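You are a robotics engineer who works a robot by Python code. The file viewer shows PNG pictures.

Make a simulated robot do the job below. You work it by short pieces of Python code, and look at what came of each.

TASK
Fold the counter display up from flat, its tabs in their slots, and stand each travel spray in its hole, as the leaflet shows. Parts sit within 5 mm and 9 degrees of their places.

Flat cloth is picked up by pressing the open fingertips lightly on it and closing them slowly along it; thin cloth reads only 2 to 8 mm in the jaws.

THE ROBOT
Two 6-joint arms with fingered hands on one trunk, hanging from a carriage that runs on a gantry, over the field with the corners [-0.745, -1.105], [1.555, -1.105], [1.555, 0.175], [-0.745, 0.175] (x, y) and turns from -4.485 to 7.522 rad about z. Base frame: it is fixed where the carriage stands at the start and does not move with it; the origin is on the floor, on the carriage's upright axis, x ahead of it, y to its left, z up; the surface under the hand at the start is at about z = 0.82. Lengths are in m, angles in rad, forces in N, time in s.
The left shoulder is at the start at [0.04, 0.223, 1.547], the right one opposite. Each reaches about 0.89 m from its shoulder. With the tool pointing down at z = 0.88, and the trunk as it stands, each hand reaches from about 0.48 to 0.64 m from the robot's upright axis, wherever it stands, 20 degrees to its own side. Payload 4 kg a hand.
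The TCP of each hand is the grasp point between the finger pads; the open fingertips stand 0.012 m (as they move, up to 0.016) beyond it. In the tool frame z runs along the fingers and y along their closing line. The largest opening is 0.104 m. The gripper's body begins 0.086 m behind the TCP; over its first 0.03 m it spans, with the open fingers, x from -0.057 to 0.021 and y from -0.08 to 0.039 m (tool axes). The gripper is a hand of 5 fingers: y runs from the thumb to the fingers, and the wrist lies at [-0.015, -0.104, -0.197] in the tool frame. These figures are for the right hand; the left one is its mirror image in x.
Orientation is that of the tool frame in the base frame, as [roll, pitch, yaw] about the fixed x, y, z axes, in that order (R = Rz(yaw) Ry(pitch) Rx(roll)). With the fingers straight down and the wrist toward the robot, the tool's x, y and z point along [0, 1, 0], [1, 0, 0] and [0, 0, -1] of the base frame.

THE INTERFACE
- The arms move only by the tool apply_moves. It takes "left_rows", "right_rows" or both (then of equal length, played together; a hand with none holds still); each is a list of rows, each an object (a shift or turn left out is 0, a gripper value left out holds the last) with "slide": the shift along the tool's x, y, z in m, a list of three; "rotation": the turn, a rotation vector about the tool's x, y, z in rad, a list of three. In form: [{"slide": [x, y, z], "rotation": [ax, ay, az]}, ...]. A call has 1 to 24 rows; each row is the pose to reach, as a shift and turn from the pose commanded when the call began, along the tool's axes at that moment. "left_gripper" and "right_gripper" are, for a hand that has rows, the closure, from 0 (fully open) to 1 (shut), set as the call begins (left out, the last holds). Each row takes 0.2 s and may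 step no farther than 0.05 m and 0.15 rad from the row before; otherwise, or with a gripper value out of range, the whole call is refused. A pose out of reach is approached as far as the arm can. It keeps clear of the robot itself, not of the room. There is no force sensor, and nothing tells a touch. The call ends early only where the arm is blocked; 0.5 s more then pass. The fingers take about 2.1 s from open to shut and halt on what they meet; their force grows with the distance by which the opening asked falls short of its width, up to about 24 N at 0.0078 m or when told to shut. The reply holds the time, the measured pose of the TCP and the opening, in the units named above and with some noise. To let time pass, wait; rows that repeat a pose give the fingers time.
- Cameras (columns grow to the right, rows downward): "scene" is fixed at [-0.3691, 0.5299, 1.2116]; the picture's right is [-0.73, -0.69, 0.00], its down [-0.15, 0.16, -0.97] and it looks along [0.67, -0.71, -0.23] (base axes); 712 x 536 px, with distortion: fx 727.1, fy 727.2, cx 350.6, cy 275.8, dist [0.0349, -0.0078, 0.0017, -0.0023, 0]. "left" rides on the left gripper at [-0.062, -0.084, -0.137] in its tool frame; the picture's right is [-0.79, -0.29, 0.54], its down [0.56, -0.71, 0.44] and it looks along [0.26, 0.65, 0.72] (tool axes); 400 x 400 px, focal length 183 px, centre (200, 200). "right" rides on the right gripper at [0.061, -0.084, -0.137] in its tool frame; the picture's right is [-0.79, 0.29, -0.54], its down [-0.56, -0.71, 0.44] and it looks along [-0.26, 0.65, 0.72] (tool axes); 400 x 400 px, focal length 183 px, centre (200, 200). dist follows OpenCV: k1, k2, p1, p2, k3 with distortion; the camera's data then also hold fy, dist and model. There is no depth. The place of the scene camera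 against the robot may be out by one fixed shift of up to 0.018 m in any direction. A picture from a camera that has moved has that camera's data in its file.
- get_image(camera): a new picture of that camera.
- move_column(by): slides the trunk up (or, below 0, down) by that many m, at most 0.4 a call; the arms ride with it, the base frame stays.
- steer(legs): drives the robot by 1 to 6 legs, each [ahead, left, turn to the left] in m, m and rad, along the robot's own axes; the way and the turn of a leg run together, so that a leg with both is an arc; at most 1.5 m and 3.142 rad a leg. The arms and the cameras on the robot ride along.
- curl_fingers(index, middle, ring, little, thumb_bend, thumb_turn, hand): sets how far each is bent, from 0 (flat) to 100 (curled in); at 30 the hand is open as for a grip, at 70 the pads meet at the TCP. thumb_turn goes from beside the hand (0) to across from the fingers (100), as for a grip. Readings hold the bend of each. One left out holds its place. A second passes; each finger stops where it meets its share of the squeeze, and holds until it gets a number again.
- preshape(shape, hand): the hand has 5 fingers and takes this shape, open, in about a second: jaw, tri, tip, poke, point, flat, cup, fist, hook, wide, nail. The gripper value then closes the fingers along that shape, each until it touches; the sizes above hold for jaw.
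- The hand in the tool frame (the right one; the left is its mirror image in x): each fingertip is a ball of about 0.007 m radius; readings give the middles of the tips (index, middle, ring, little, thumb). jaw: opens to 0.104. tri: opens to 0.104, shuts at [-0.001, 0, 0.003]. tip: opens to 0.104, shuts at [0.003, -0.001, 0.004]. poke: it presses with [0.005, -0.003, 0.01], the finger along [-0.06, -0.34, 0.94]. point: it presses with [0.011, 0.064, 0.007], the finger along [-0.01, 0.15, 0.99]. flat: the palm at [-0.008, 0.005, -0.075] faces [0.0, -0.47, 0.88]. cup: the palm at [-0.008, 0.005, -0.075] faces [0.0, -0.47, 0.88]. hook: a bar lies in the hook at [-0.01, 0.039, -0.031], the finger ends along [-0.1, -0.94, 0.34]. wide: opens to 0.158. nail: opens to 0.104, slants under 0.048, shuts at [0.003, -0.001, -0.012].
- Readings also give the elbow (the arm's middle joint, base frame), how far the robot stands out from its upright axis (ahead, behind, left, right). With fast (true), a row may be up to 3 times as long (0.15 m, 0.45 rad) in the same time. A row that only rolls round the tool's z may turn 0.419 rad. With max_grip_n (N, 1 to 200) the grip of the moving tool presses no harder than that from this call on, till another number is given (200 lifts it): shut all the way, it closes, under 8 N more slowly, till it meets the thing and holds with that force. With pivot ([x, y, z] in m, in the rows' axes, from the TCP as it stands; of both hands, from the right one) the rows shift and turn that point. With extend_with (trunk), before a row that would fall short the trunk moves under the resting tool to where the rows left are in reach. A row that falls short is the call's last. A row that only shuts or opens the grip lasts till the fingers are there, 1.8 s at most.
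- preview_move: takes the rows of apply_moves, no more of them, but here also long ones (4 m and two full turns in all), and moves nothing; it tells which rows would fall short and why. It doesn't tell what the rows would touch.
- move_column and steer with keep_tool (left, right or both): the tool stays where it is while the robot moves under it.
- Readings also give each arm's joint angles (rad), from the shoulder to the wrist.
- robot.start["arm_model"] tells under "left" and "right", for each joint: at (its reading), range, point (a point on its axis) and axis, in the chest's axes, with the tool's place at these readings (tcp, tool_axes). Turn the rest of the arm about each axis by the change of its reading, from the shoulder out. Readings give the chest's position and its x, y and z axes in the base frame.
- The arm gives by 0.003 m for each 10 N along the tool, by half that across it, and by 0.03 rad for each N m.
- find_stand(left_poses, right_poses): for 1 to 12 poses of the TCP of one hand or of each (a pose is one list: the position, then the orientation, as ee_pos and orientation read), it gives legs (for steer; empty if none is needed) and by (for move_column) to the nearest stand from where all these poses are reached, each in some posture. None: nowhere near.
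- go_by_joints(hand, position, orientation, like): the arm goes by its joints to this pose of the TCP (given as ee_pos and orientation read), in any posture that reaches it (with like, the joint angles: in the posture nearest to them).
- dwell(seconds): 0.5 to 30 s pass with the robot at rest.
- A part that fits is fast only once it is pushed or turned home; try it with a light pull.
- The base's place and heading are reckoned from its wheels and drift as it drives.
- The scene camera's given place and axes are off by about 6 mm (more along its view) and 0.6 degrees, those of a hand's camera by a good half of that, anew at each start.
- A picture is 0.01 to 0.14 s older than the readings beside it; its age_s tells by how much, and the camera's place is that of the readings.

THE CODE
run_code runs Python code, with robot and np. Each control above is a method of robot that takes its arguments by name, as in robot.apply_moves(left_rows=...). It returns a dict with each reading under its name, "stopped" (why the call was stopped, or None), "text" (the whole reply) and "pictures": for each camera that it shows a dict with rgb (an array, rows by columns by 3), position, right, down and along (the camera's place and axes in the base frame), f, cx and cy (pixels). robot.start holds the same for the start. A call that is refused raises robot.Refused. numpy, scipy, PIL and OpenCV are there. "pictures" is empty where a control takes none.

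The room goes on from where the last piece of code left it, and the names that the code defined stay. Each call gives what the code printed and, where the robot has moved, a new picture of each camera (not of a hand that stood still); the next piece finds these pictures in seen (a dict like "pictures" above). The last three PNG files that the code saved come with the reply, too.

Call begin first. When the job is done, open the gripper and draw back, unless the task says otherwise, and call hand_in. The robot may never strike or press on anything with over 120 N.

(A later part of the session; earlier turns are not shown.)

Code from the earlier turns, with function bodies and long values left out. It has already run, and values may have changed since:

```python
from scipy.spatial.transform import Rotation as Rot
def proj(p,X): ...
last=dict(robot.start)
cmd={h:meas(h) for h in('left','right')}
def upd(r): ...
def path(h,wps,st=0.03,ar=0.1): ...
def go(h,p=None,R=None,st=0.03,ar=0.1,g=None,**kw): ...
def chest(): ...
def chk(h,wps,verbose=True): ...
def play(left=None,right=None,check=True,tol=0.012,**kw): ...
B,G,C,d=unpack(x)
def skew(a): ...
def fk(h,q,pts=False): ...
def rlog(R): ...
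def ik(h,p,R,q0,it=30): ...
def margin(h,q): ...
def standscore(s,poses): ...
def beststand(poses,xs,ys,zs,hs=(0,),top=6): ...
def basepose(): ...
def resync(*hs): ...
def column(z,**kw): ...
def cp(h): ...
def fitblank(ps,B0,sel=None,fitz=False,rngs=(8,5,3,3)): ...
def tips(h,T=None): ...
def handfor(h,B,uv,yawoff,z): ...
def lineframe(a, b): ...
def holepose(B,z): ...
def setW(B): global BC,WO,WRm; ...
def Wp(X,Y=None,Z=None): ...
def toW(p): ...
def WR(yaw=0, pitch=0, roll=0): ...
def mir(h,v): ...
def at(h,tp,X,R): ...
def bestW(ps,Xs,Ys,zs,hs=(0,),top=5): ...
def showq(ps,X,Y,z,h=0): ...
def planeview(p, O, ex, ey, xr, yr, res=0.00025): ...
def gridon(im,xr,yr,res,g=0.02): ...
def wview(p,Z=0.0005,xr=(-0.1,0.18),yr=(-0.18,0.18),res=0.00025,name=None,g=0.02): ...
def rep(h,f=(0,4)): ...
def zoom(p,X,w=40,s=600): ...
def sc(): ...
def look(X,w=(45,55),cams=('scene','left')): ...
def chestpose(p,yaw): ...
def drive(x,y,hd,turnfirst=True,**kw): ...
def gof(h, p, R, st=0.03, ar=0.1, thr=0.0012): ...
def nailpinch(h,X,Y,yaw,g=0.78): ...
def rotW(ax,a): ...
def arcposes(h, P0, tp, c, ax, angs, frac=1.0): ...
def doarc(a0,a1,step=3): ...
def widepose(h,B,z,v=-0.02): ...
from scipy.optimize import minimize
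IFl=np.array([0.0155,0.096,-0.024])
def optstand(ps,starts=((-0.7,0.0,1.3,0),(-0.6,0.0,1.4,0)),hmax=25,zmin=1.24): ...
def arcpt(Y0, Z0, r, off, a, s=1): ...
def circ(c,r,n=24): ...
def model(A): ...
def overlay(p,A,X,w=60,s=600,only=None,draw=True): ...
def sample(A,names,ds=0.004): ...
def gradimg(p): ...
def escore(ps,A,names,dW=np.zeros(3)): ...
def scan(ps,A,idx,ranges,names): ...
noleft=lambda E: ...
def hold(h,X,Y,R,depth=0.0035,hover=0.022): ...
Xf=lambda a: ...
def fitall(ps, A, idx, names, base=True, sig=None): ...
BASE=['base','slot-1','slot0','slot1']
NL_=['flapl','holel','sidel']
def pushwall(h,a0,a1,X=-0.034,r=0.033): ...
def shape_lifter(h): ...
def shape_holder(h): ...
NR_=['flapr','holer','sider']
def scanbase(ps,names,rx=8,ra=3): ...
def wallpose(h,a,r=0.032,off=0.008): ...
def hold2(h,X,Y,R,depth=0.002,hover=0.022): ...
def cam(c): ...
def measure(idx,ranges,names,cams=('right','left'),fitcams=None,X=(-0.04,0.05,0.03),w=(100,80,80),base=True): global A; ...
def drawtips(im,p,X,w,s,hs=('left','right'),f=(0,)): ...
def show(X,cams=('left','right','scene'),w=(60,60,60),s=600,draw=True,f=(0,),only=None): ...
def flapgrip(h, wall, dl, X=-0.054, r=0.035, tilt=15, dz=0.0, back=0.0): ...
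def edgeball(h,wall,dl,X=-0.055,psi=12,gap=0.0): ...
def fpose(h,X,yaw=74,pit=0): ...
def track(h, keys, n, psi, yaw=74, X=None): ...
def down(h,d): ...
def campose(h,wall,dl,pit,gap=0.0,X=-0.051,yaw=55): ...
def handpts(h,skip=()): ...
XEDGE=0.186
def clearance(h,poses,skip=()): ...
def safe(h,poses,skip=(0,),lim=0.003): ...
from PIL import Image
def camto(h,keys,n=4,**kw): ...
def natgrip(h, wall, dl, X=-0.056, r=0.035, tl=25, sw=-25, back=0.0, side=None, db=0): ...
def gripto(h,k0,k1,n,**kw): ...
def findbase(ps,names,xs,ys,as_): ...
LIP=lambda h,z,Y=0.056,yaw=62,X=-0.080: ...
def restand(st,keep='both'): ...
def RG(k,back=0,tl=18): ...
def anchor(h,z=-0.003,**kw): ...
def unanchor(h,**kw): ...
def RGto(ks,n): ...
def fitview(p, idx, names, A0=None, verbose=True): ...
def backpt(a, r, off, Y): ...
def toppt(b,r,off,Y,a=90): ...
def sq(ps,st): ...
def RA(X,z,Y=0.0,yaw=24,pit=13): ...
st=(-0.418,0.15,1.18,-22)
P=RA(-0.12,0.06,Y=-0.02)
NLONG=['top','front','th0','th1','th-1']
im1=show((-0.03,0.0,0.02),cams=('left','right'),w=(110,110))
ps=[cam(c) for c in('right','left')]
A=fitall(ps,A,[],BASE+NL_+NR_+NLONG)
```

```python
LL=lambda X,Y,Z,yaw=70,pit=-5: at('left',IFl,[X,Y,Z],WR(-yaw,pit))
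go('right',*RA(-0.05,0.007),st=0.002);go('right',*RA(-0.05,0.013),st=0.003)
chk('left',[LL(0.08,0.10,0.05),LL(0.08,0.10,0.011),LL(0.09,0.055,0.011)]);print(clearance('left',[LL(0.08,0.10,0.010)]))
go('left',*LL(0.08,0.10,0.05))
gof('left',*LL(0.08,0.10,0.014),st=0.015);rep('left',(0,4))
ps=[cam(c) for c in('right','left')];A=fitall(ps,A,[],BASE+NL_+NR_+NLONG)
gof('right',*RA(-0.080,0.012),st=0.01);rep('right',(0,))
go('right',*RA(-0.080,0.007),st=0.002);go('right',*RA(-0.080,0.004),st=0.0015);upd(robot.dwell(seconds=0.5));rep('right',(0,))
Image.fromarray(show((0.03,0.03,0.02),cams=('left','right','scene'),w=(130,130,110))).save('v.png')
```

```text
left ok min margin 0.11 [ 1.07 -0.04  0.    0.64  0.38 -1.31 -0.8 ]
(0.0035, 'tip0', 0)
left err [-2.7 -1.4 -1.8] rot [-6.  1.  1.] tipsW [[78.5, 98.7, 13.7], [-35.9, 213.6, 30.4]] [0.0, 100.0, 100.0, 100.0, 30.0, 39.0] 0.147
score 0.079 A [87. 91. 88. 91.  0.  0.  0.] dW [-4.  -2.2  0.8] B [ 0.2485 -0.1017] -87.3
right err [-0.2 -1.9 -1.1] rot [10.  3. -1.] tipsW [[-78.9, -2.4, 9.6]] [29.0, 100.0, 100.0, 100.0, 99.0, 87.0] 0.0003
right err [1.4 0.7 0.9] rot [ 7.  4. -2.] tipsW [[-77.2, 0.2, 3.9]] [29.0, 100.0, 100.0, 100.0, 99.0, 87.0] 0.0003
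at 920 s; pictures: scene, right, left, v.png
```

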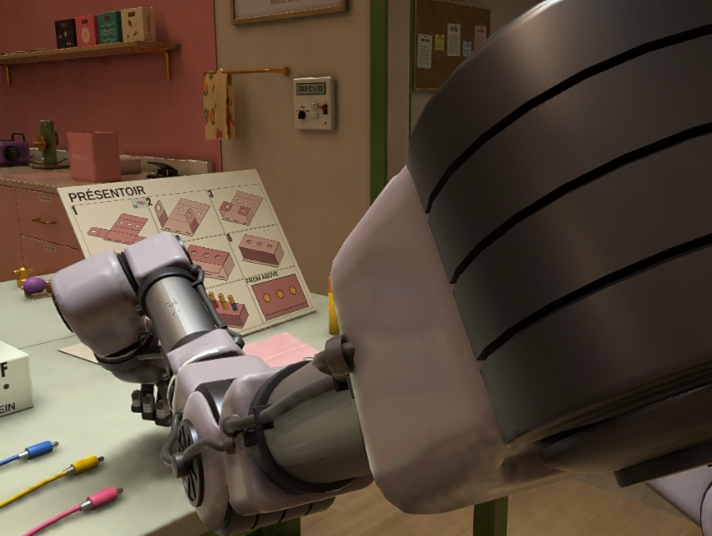

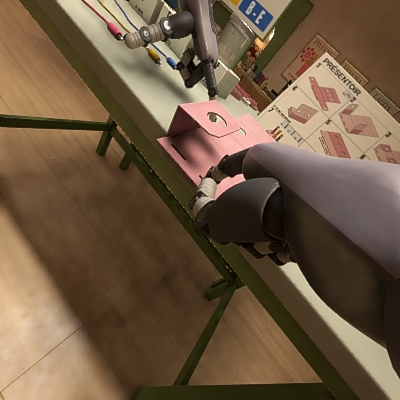

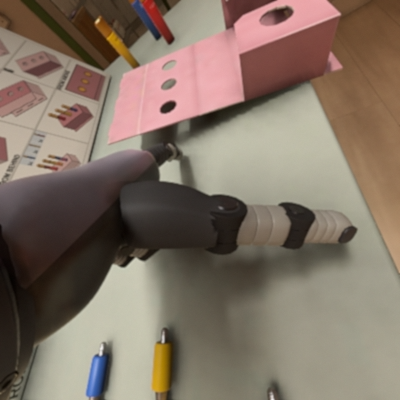

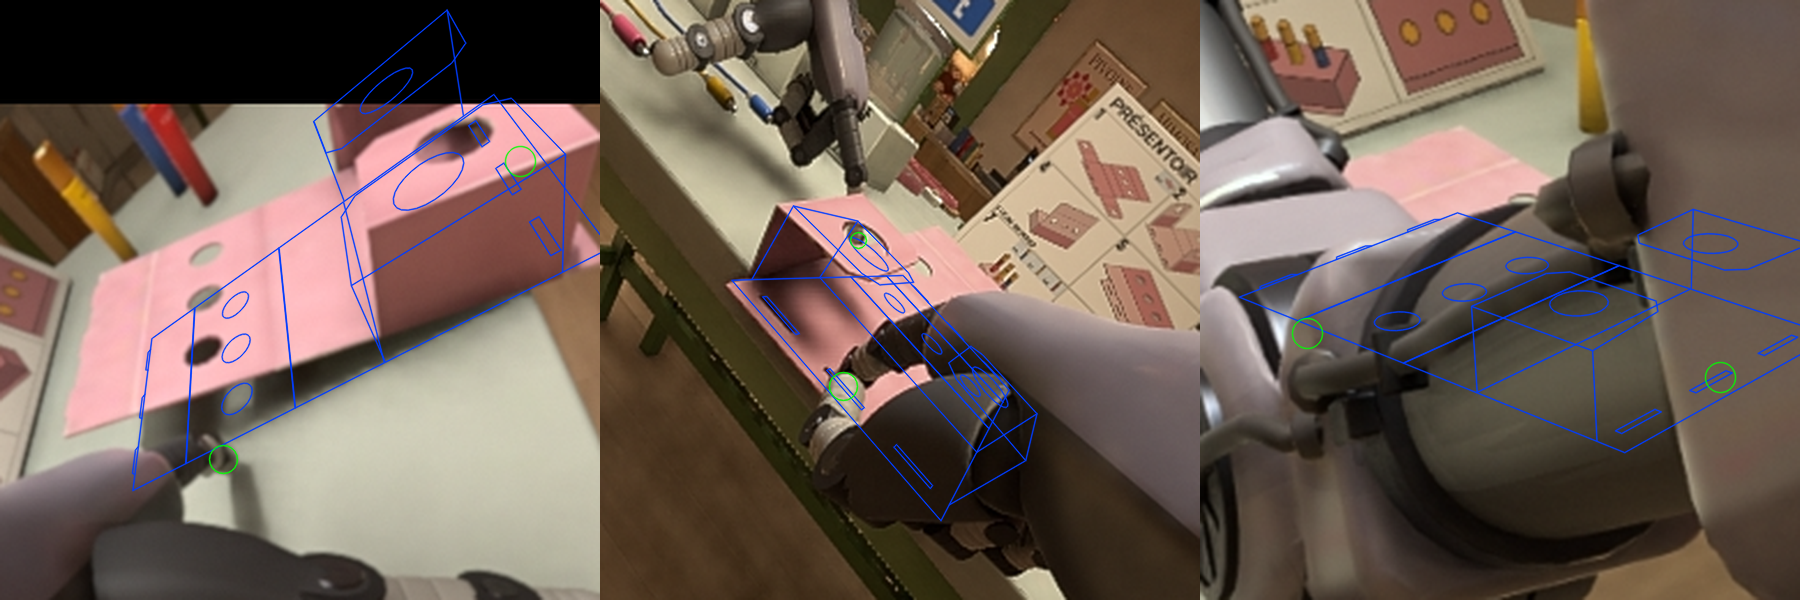

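```python
go('left',*LL(0.085,0.048,0.013,pit=-2),st=0.01);rep('left',(0,))
im1=show((0.03,0.03,0.02),cams=('left','right'),w=(130,130),draw=False)
go('right',*RA(-0.080,0.008),st=0.0015);go('right',*RA(-0.078,0.022),st=0.004);upd(robot.dwell(seconds=0.5))
Image.fromarray(np.vstack([im1,show((0.0,0.03,0.02),cams=('left','right'),w=(150,130))])).save('v.png')
```

```text
left err [-2.7  0.2 -3.5] rot [-2. -1. -2.] tipsW [[83.8, 48.4, 10.8]] [0.0, 100.0, 100.0, 100.0, 30.0, 39.0] 0.147
at 924 s; pictures: scene, right, left, v.png
```

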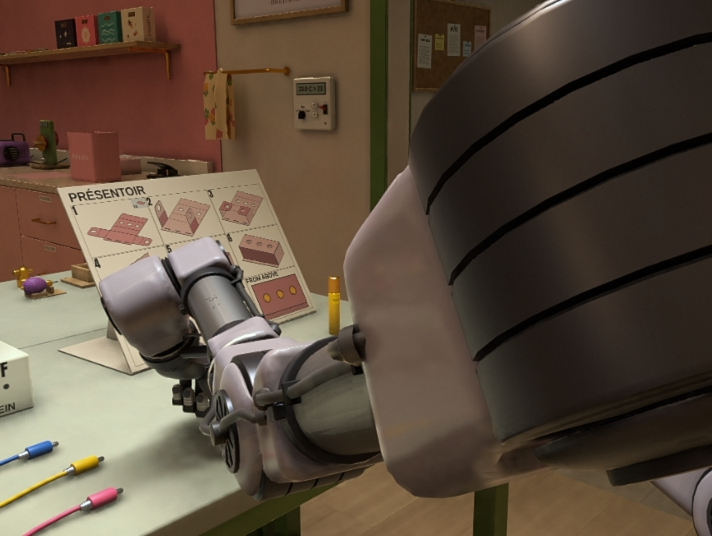

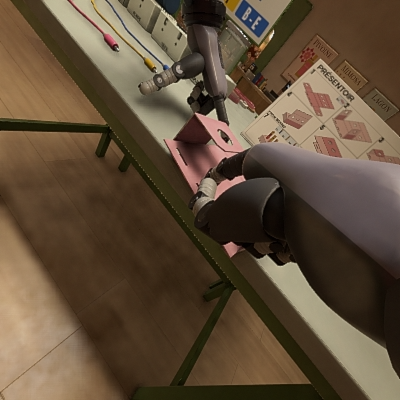

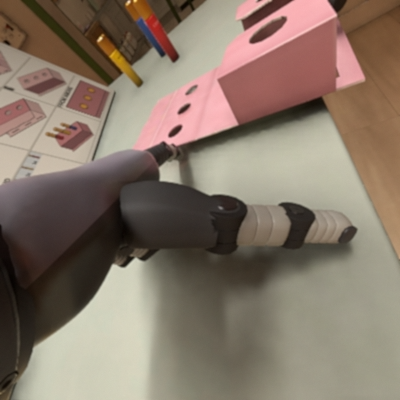

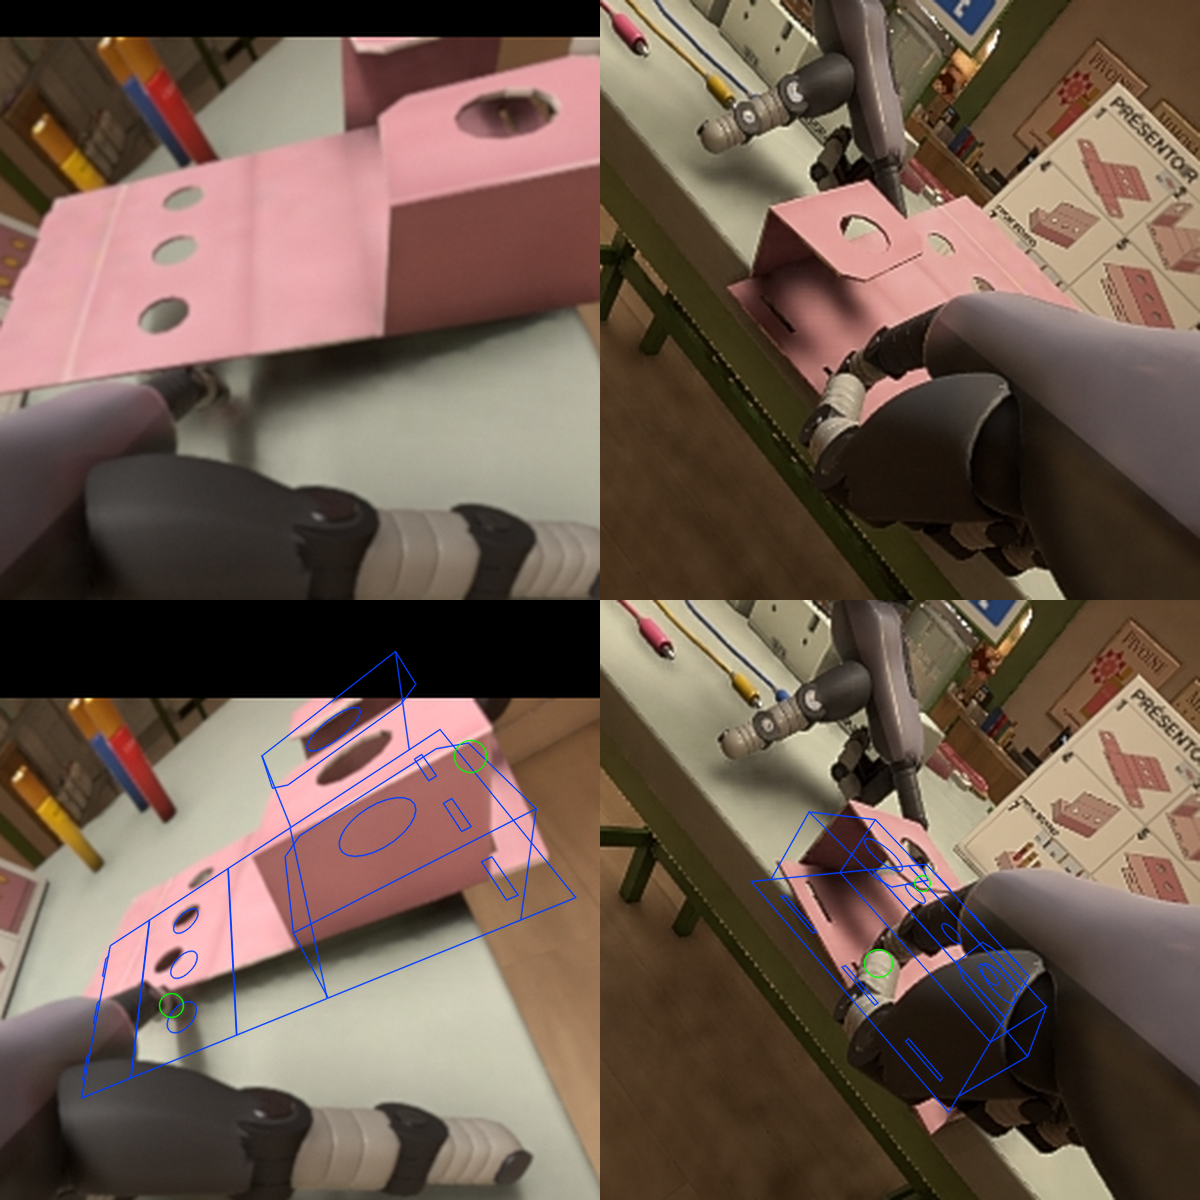

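```python
def movedcam(p,x):
    # the blank moved by x (mm, deg about W axes at the W origin)  <=>  the camera moved the other way
    Rr=WRm@Rot.from_rotvec(np.radians(x[3:6])).as_matrix()@WRm.T;t=WRm@np.array(x[:3])*1e-3
    q=dict(p);q['position']=WO+Rr.T@(np.array(p['position'])-WO-t)
    for k in('right','down','along'): q[k]=Rr.T@np.array(p[k])
    return q
def fitrigid(ps,names,starts,idx=()):
    def f(x):
        a=np.array(A,float);a[list(idx)]=x[6:];return -escore([movedcam(p,x) for p in ps],a,names)
    st_=sorted(starts,key=lambda s:f(np.array(s,float)))[:3];best=None
    for s in st_:
        x=np.array(s,float)
        for sc_ in(2,-1):
            r=minimize(f,x,method='Nelder-Mead',options=dict(initial_simplex=np.vstack([x,x+np.eye(len(x))*sc_]),maxfev=300,xatol=0.1,fatol=1e-4));x=r.x
        if best is None or r.fun<best.fun: best=r
    print('rigid %.3f'%-best.fun,best.x.round(1));return best.x
ps=[cam(c) for c in('left','right')]
x=fitrigid(ps,BASE+NL_+NR_+NLONG,[(dx,dy,75*np.sin(np.radians(r))+dz,r,pt,yw) for dx in(0,4) for dy in(0,-5,-10) for r in(6,9,12) for pt in(0,-2) for dz in(0,2) for yw in(-4,0,4)])
Image.fromarray(np.hstack([overlay(movedcam(p,x),A,(0,0.02,0.02),150,700) for p in ps])).save('v.png')
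```

```text
rigid 0.059 [ 2.1 -5.7  4.4 11.5 -1.3 -1.2]
at 924 s; pictures: v.png
```

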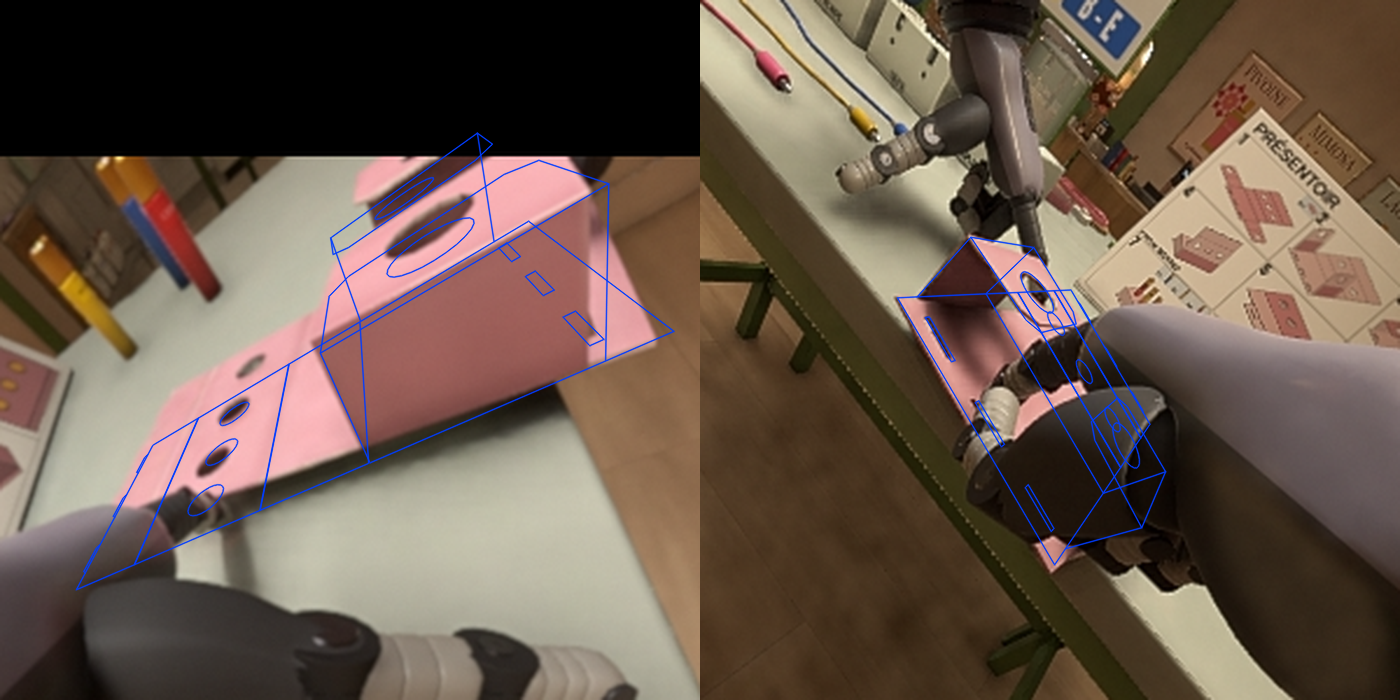

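```python
from scipy.optimize import least_squares
def unz(p,X,w,s,uv): return proj(p,Wp(X))[0].astype(int)-w+np.array(uv,float)*(2*w)/s
M=model(A)
pk=[(0,(0.0838,-0.045,0.001),(250,365)),(0,(0.0838,0,0.001),(232,412)),(0,(0.0838,0.045,0.001),(215,458)),(0,(0.001,0.075,0),(365,460)),(0,M['sidel'][2],(313,345)),(0,(-0.070,0.075,0),(590,362)),(0,M['sidel'][1],(589,197)),(0,(-0.0854,0.075,0),(655,338)),(0,M['holel'].mean(0),(428,227)),
    (1,(-0.0854,0.075,0),(197,298)),(1,(-0.0854,-0.075,0),(352,570)),(1,M['sidel'][1],(270,235)),(1,(-0.070,0.075,0),(217,296))]
def rs(x): return np.concatenate([proj(movedcam(ps[i],x),Wp(P_))[0]-unz(ps[i],(0,0.02,0.02),150,700,uv) for i,P_,uv in pk])
r=least_squares(rs,np.zeros(6),loss='soft_l1');print(r.x.round(1),np.abs(r.fun).max().round(1));x=r.x
Image.fromarray(np.hstack([overlay(movedcam(p,x),A,(0,0.02,0.02),150,700) for p in ps])).save('v.png')
```

```text
[-7.6 -8.3 -0.1  9.1  0.6 -8.8] 6.7
at 924 s; pictures: v.png
```

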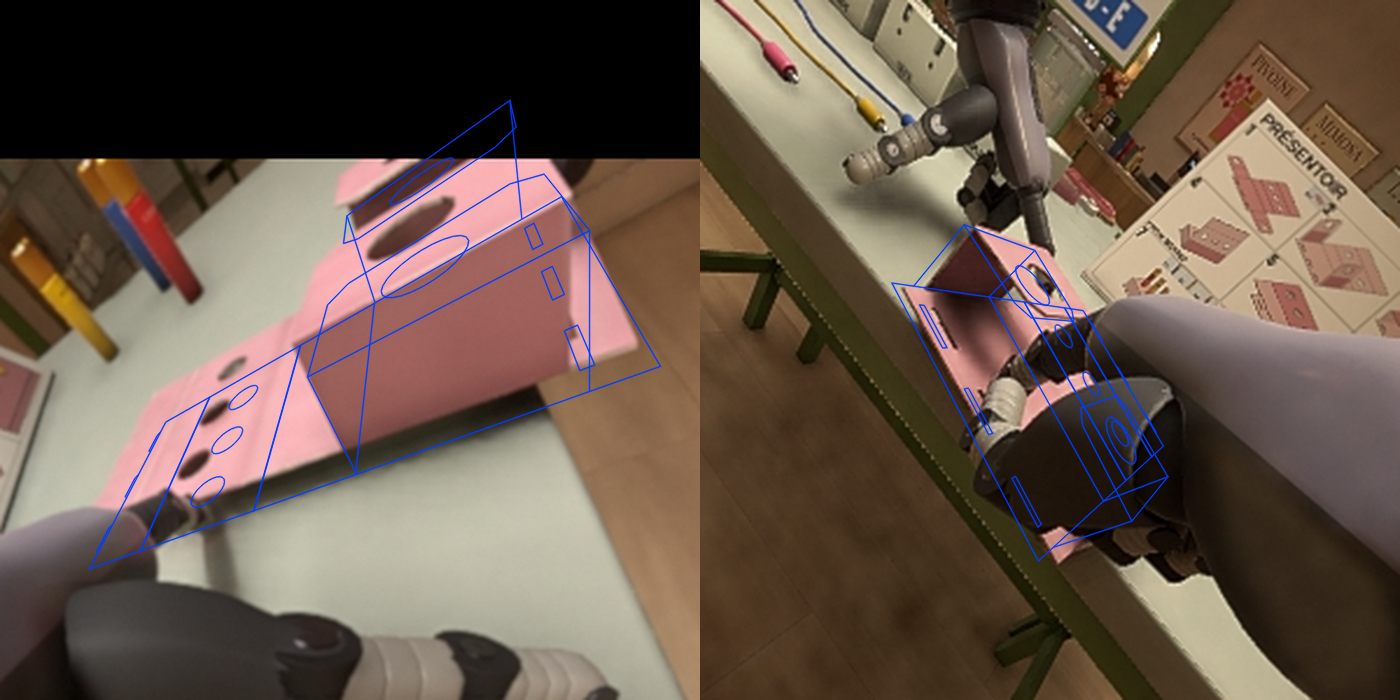

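```python
xp=np.array([2.1,-5.7,4.4,11.5,-1.3,-1.2])
def rs(x): return np.concatenate([proj(movedcam(ps[i],x),Wp(P_))[0]-unz(movedcam(ps[i],xp),(0,0.02,0.02),150,700,uv) for i,P_,uv in pk])
r=least_squares(rs,np.zeros(6),loss='soft_l1');print(r.x.round(1),np.abs(r.fun).max().round(1));x=r.x
Image.fromarray(np.hstack([overlay(movedcam(p,x),A,(0,0.02,0.02),150,700) for p in ps])).save('v.png')
```

```text
[ -6.6 -17.1   9.2   7.   -0.9  -9.6] 5.5
at 924 s; pictures: v.png
```

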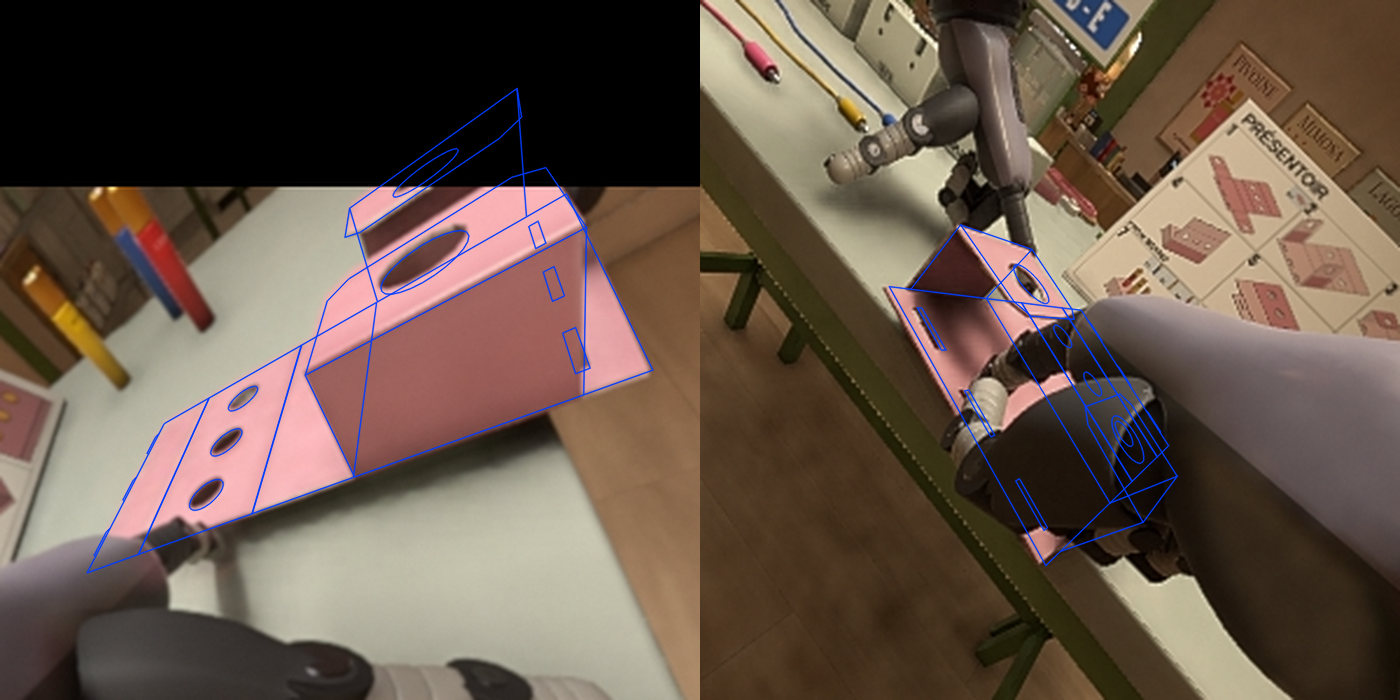

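```python
o=Wp(-0.0066,-0.0165,0);setW([o[0],o[1],BC[2]+np.radians(-9.6),BC[3]]);print(BC,np.degrees(BC[2]))
print(toW(tips('right'))[0].round(4),toW(tips('left'))[0].round(4))
for yw in(22,26,30): chk('right',[RA(-0.042,0.02,Y=-0.002,yaw=yw,pit=11),RA(-0.042,0.0,yaw=yw,pit=11)])
chk('left',[LL(0.085,0.058,0.014,yaw=60,pit=-2)])
print('edge at centre X=',(XEDGE-BC[0])/np.cos(BC[2]+np.pi/2))
```

```text
[ 0.2427 -0.1185 -1.6915  0.8205] -96.91778638293195
[-0.0727  0.0041  0.0205] [0.0788 0.0764 0.0112]
right ok min margin -0.06 [ 0.51 -0.31  0.    1.51  0.17 -1.31 -0.58]
right ok min margin -0.02 [ 0.53 -0.27  0.    1.48  0.24 -1.34 -0.63]
right ok min margin 0.02 [ 0.56 -0.24  0.    1.45  0.32 -1.37 -0.68]
left ok min margin 0.15 [ 1.03 -0.08  0.    0.7   0.37 -1.27 -0.75]
edge at centre X= -0.05707359708736089
at 924 s; pictures: none, as the robot has not moved
```

```python
RK=dict(yaw=27,pit=11)
go('right',*RA(-0.042,0.021,Y=-0.003,**RK),st=0.008);rep('right',(0,))
go('right',*RA(-0.042,0.014,Y=-0.002,**RK),st=0.003)
play(right=path('right',[RA(-0.042,0.002,**RK)],0.002),left=path('left',[LL(0.080,0.062,0.013,yaw=60,pit=-2)],0.0025));upd(robot.dwell(seconds=0.5))
rep('right',(0,));rep('left',(0,))
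A[4]=12
Image.fromarray(show((0.0,0.03,0.02),cams=('left','right'),w=(150,130),s=700)).save('v.png')
```

```text
right err [ 0.5 -0.6  0.4] rot [ 3.  4. -3.] tipsW [[-40.3, -4.1, 20.6]] [28.0, 100.0, 100.0, 100.0, 99.0, 87.0] 0.0003
right off by [ 0.0023 -0.0004  0.0034] 0.013
right err [ 1.3 -0.5  4.9] rot [-15.   1.   4.] tipsW [[-37.6, -0.3, 8.6]] [28.0, 100.0, 100.0, 100.0, 99.0, 87.0] 0.0003
left err [-0.7 -1.3 -1.9] rot [5. 0. 1.] tipsW [[80.6, 59.8, 11.5]] [0.0, 100.0, 100.0, 100.0, 30.0, 39.0] 0.1485
at 930 s; pictures: scene, right, left, v.png
```

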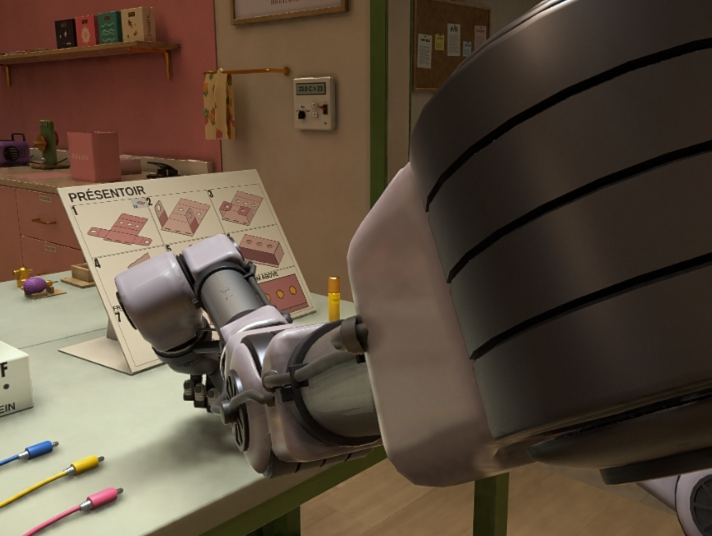

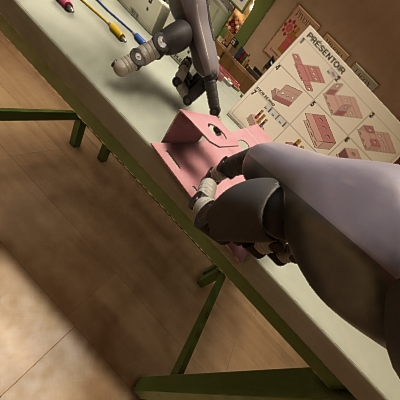

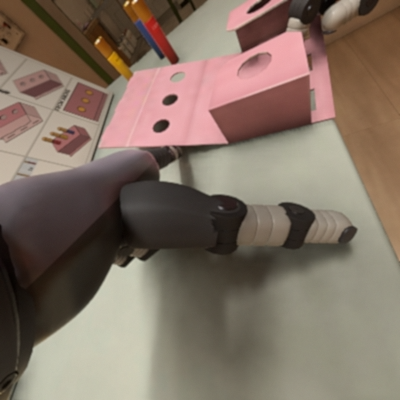

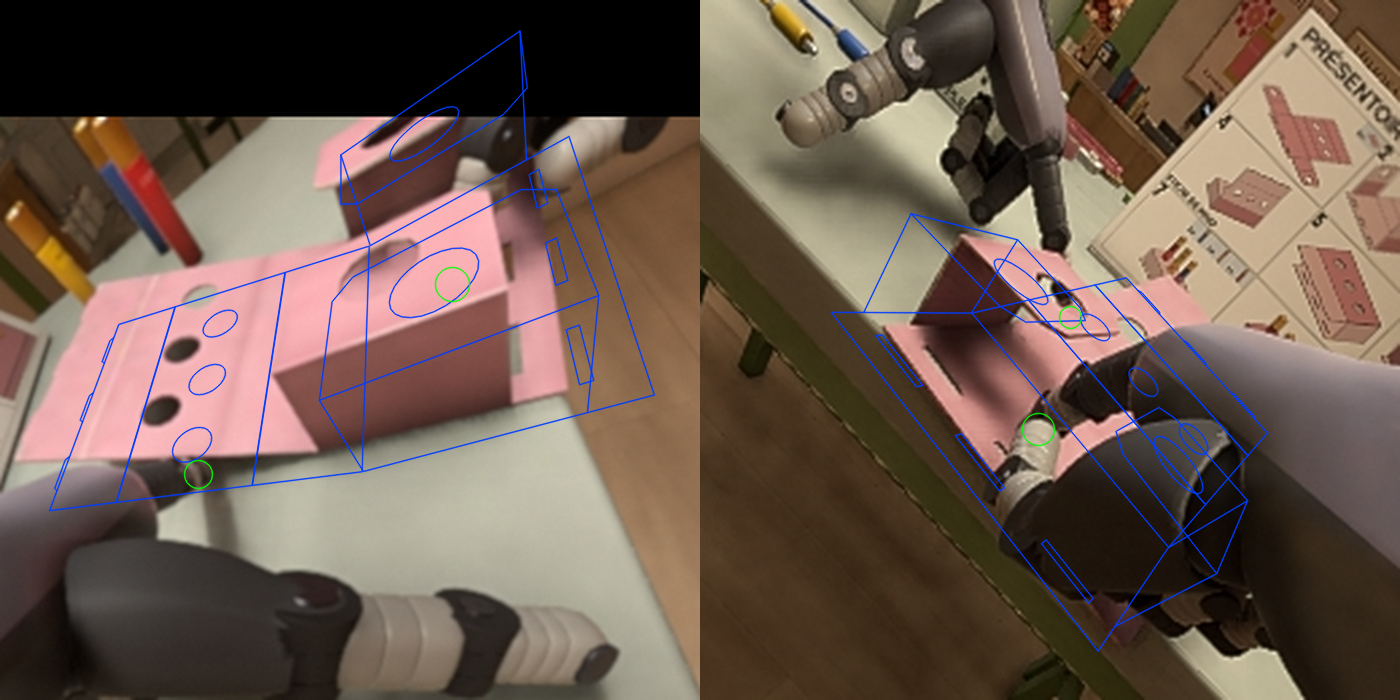

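```python
ps=[cam(c) for c in('left','right')]
findbase(ps,BASE+NL_,np.arange(8,26,2),np.arange(-18,1,2),np.arange(-6,4.6,1.5))
A=scan(ps,A,[4,5],[np.arange(4,25,2),np.arange(-2,12,3)],NLONG+['back'])
A=fitall(ps,A,[4,5],BASE+NL_+NLONG+['back'])
rep('right',(0,));rep('left',(0,))
Image.fromarray(show((0.0,0.03,0.02),cams=('left','right'),w=(150,130),s=700)).save('v.png')
```

```text
[[0.082, 14.0, -14.0, -3.0], [0.082, 16.0, -12.0, -1.5], [0.08, 14.0, -12.0, -3.0]]
[[0.058, 18.0, 1.0], [0.058, 20.0, -2.0], [0.055, 16.0, 4.0]] median 0.033
score 0.071 A [87.  91.  88.  91.  20.1 -1.1  0. ] dW [1.1 0.5 0.8] B [ 0.256  -0.1338] -99.1
right err [ 1.5 -0.3  4.9] rot [-16.   1.   4.] tipsW [[-52.9, 11.4, 8.7]] [28.0, 100.0, 100.0, 100.0, 99.0, 87.0] 0.0003
left err [-0.6 -1.3 -1.9] rot [5. 0. 1.] tipsW [[62.7, 75.8, 11.5]] [0.0, 100.0, 100.0, 100.0, 30.0, 39.0] 0.1485
at 930 s; pictures: v.png
```

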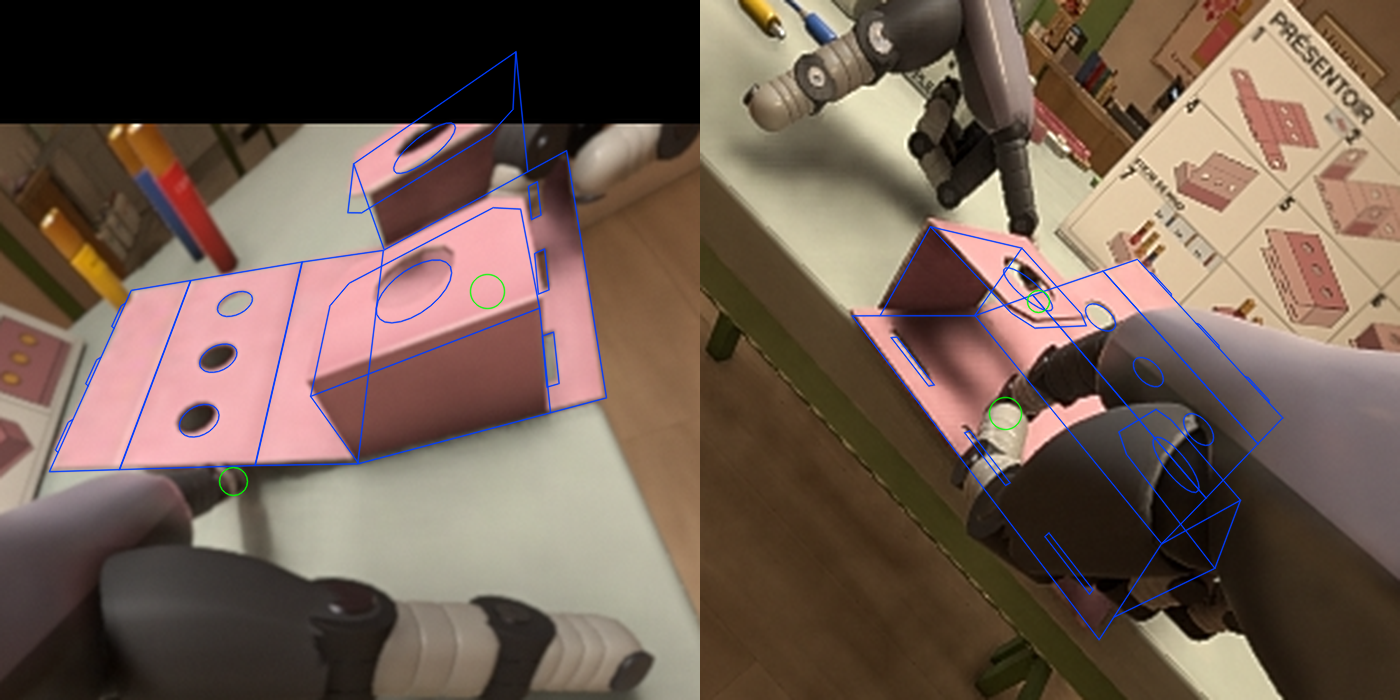

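```python
go('right',cmd['right'][0]+[0,0,-0.003],st=0.002,tol=0.02)
chk('left',[LL(0.088,0.052,0.015,yaw=58,pit=-1)]);print(clearance('left',[LL(0.088,0.052,0.015,yaw=58,pit=-1)]))
go('left',*LL(0.088,0.052,0.015,yaw=58,pit=-1),st=0.005);upd(robot.dwell(seconds=0.5))
ps=[cam(c) for c in('left','right')]
A=fitall(ps,A,[4,5],BASE+NL_+NLONG+['back']);rep('right',(0,));rep('left',(0,))
d=np.array([0.02,0.003,0])
chk('left',[(cmd['left'][0]+d,None)]);chk('right',[(cmd['right'][0]+d,None)])
Image.fromarray(show((0.0,0.03,0.02),cams=('left','right'),w=(150,130),s=700)).save('v.png')
```

```text
right off by [ 0.0035 -0.0003  0.0067] 0.022
left FAIL at [ 0.3279 -0.0015  0.813 ] min margin -0.21 [ 1.33 -0.09  0.    0.1   0.44 -0.96 -0.87]
(0.0066, 'pip1', 0)
Traceback (most recent call last):
  File "code154", line 3, in <module>
    go('left',*LL(0.088,0.052,0.015,yaw=58,pit=-1),st=0.005);upd(robot.dwell(seconds=0.5))
    ~~^^^^^^^^^^^^^^^^^^^^^^^^^^^^^^^^^^^^^^^^^^^^^^^^^^^^^^
  File "code3", line 50, in go
    return play(**{h:path(h,[(p,R)],st,ar)},**kw)
  File "code9", line 13, in play
    if 'fall short' in t: raise Short(t)
                          ^^^^^^^^^^^^^^
Short: left hand would fall short: row 8 (row 8: the arm is stretched; short by 0.008 m and 0.0 rad; the last pose is in reach with the trunk moved by -0.05 m; with extend_with the robot looks for a place from which the rows are in reach)
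left fingertips at the last pose, as now bent (base frame): [[0.351, -0.1, 0.836], [0.334, 0.008, 0.868], [0.347, 0.017, 0.874], [0.362, 0.024, 0.878], [0.231, 0.013, 0.842]]
at 931 s; pictures: scene, right
```

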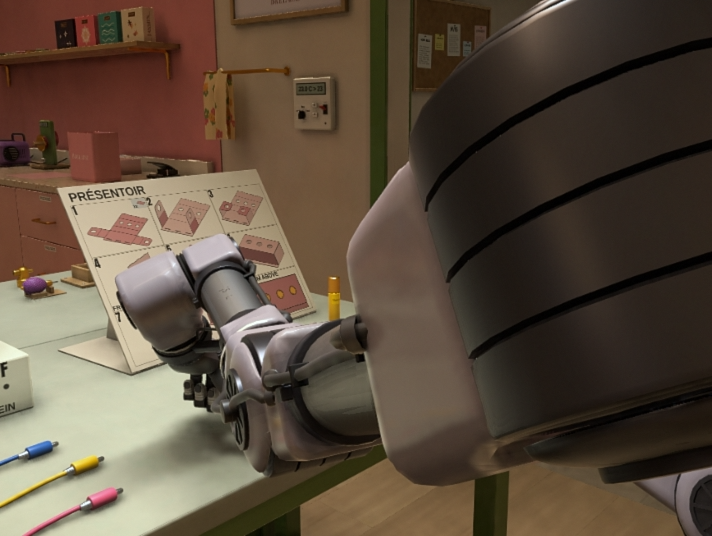

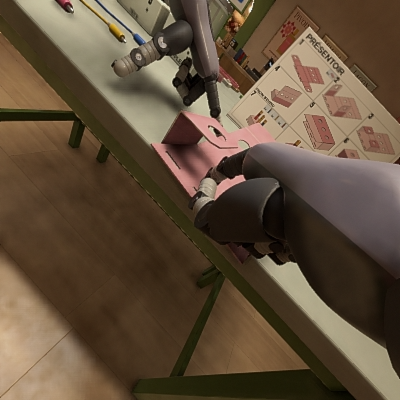

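```python
P=LL(0.068,0.057,0.015,yaw=53,pit=-1)
if chk('left',[P]):
    go('left',*P,st=0.005,ar=0.02);upd(robot.dwell(seconds=0.5))
ps=[cam(c) for c in('left','right')]
A=scan(ps,A,[4,5],[np.arange(14,40,2),np.arange(-2,12,3)],NLONG+['back'])
A=fitall(ps,A,[4,5],BASE+NL_+NLONG+['back']);rep('right',(0,));rep('left',(0,))
d=np.array([0.02,0.003,0])
chk('left',[(cmd['left'][0]+d,None)]);chk('right',[(cmd['right'][0]+d,None)])
Image.fromarray(show((0.0,0.03,0.02),cams=('left','right'),w=(150,130),s=700)).save('v.png')
```

```text
left ok min margin 0.17 [ 0.97 -0.13  0.    0.8   0.29 -1.25 -0.63]
[[0.039, 36.0, 4.0], [0.039, 30.0, 4.0], [0.039, 30.0, 7.0]] median 0.033
score 0.056 A [87. 91. 88. 91. 33.  8.  0.] dW [ 5.2 -5.7 -0.4] B [ 0.2603 -0.1403] -99.5
right err [2.  0.8 6.5] rot [-25.  -4.   9.] tipsW [[-59.6, 16.8, 6.3]] [29.0, 100.0, 100.0, 100.0, 99.0, 87.0] 0.0001
left err [ 0.6  0.1 -3.2] rot [ 0.  2. -9.] tipsW [[63.8, 64.8, 10.4]] [0.0, 100.0, 100.0, 100.0, 30.0, 39.0] 0.1468
left ok min margin 0.08 [ 1.08 -0.1   0.    0.58  0.33 -1.16 -0.68]
right ok min margin 0.00 [ 0.59 -0.27  0.    1.38  0.26 -1.3  -0.64]
at 933 s; pictures: scene, right, left, v.png
```

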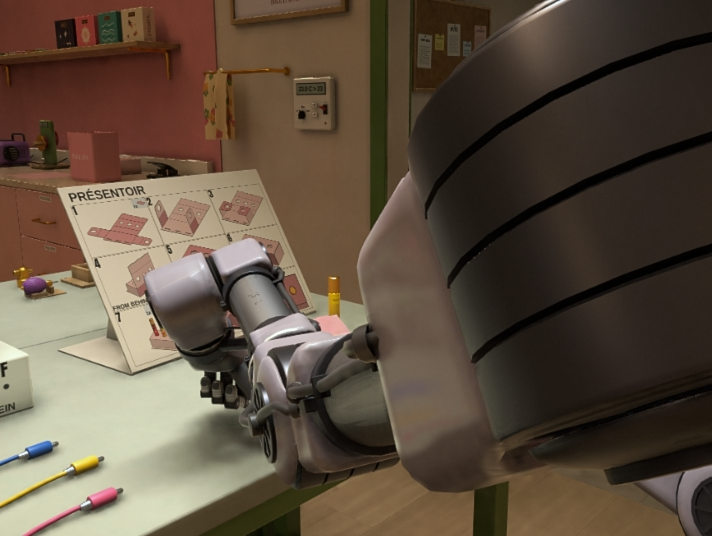

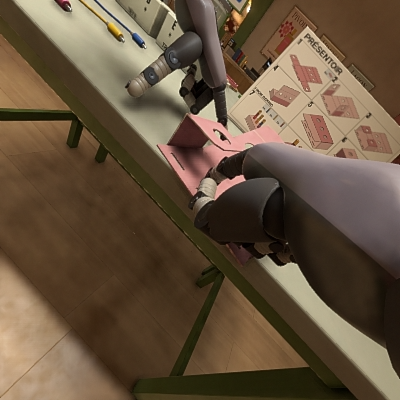

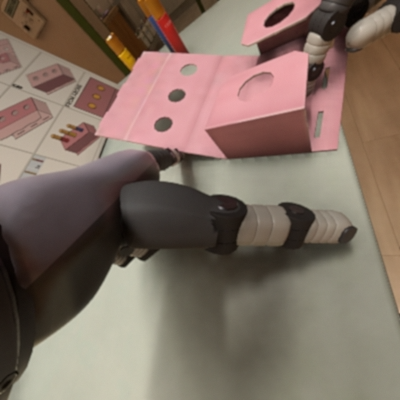

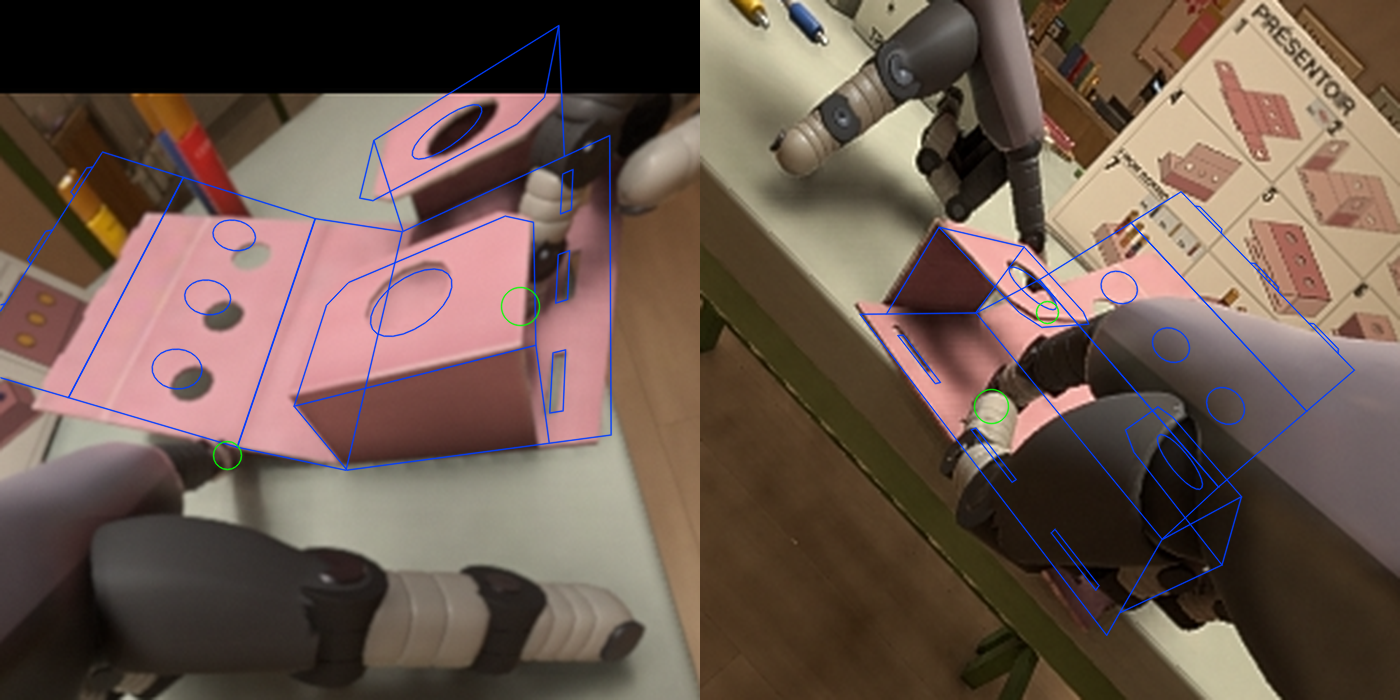

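```python
A[4],A[5]=24,3
ALLN=BASE+NL_+NR_+NLONG+['back']
findbase(ps,ALLN,np.arange(-6,7,2),np.arange(-8,7,2),np.arange(-10,1,1.5))
A=scan(ps,A,[4,5],[np.arange(16,34,2),np.arange(-2,10,2)],NLONG+['back'])
A=fitall(ps,A,[4,5],ALLN);rep('right',(0,));rep('left',(0,))
Image.fromarray(show((0.0,0.03,0.02),cams=('left','right'),w=(150,130),s=700)).save('v.png')
```

```text
[[0.064, -2.0, -2.0, -2.5], [0.064, -2.0, 0.0, -4.0], [0.063, -2.0, -2.0, -4.0]]
[[0.059, 26.0, -2.0], [0.058, 24.0, 2.0], [0.056, 26.0, 0.0]] median 0.033
score 0.072 A [87.  91.  88.  91.  22.4  3.6  0. ] dW [-0.9  0.4 -1.4] B [ 0.2572 -0.1413] -103.4
right err [2.  0.9 6.5] rot [-25.  -4.   9.] tipsW [[-57.8, 14.5, 6.3]] [29.0, 100.0, 100.0, 100.0, 99.0, 87.0] 0.0001
left err [ 0.6  0.1 -3.2] rot [ 0.  2. -9.] tipsW [[62.0, 70.7, 10.4]] [0.0, 100.0, 100.0, 100.0, 30.0, 39.0] 0.1468
at 933 s; pictures: v.png
```

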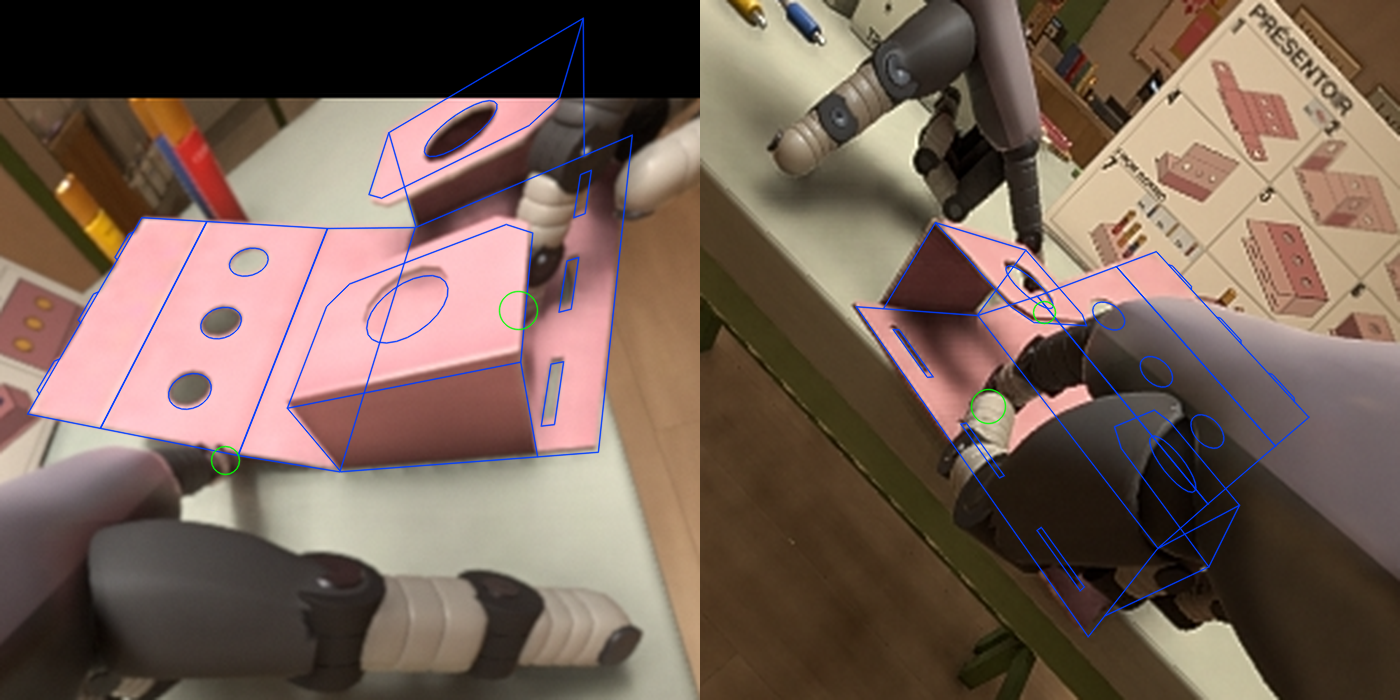

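```python
go('right',cmd['right'][0]+[0,0,-0.002],st=0.002,tol=0.02)
wps=[LL(0.060,0.067,0.026,yaw=52,pit=5),LL(0.055,0.057,0.037,yaw=56,pit=12)]
print(clearance('left',wps))
if chk('left',wps):
    play(left=path('left',wps,0.004,0.03));upd(robot.dwell(seconds=0.5))
ps=[cam(c) for c in('left','right')]
A[4]=40
findbase(ps,BASE+NL_+NR_,np.arange(-6,7,2),np.arange(-8,7,2),np.arange(-6,3.1,1.5))
A=scan(ps,A,[4,5],[np.arange(28,50,2),np.arange(-2,14,2)],NLONG+['back'])
A=fitall(ps,A,[4,5],ALLN);rep('right',(0,));rep('left',(0,))
Image.fromarray(show((0.0,0.03,0.02),cams=('left','right'),w=(150,130),s=700)).save('v.png')
```

```text
right off by [ 0.002  -0.0017  0.0083] 0.033
(0.003, 'tip4', 1)
left ok min margin 0.20 [ 0.91 -0.07  0.    0.87  0.57 -1.18 -0.85]
[[0.086, 4.0, -6.0, -3.0], [0.084, 4.0, -8.0, -4.5], [0.083, 4.0, -8.0, -3.0]]
[[0.067, 48.0, 8.0], [0.062, 46.0, 12.0], [0.059, 48.0, 10.0]] median 0.029
score 0.078 A [87.  91.  88.  91.  49.9  5.3  0. ] dW [ 0.4  0.1 -0.4] B [ 0.2601 -0.1481] -106.8
right err [2.5 0.4 7.2] rot [-32.  -5.  14.] tipsW [[-62.9, 14.8, 5.4]] [29.0, 100.0, 100.0, 100.0, 99.0, 87.0] 0.0959
left err [ 0.8  2.8 -0.3] rot [ 3. -1. -8.] tipsW [[48.4, 69.4, 35.9]] [0.0, 100.0, 100.0, 100.0, 30.0, 39.0] 0.1468
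at 936 s; pictures: scene, right, left, v.png
```

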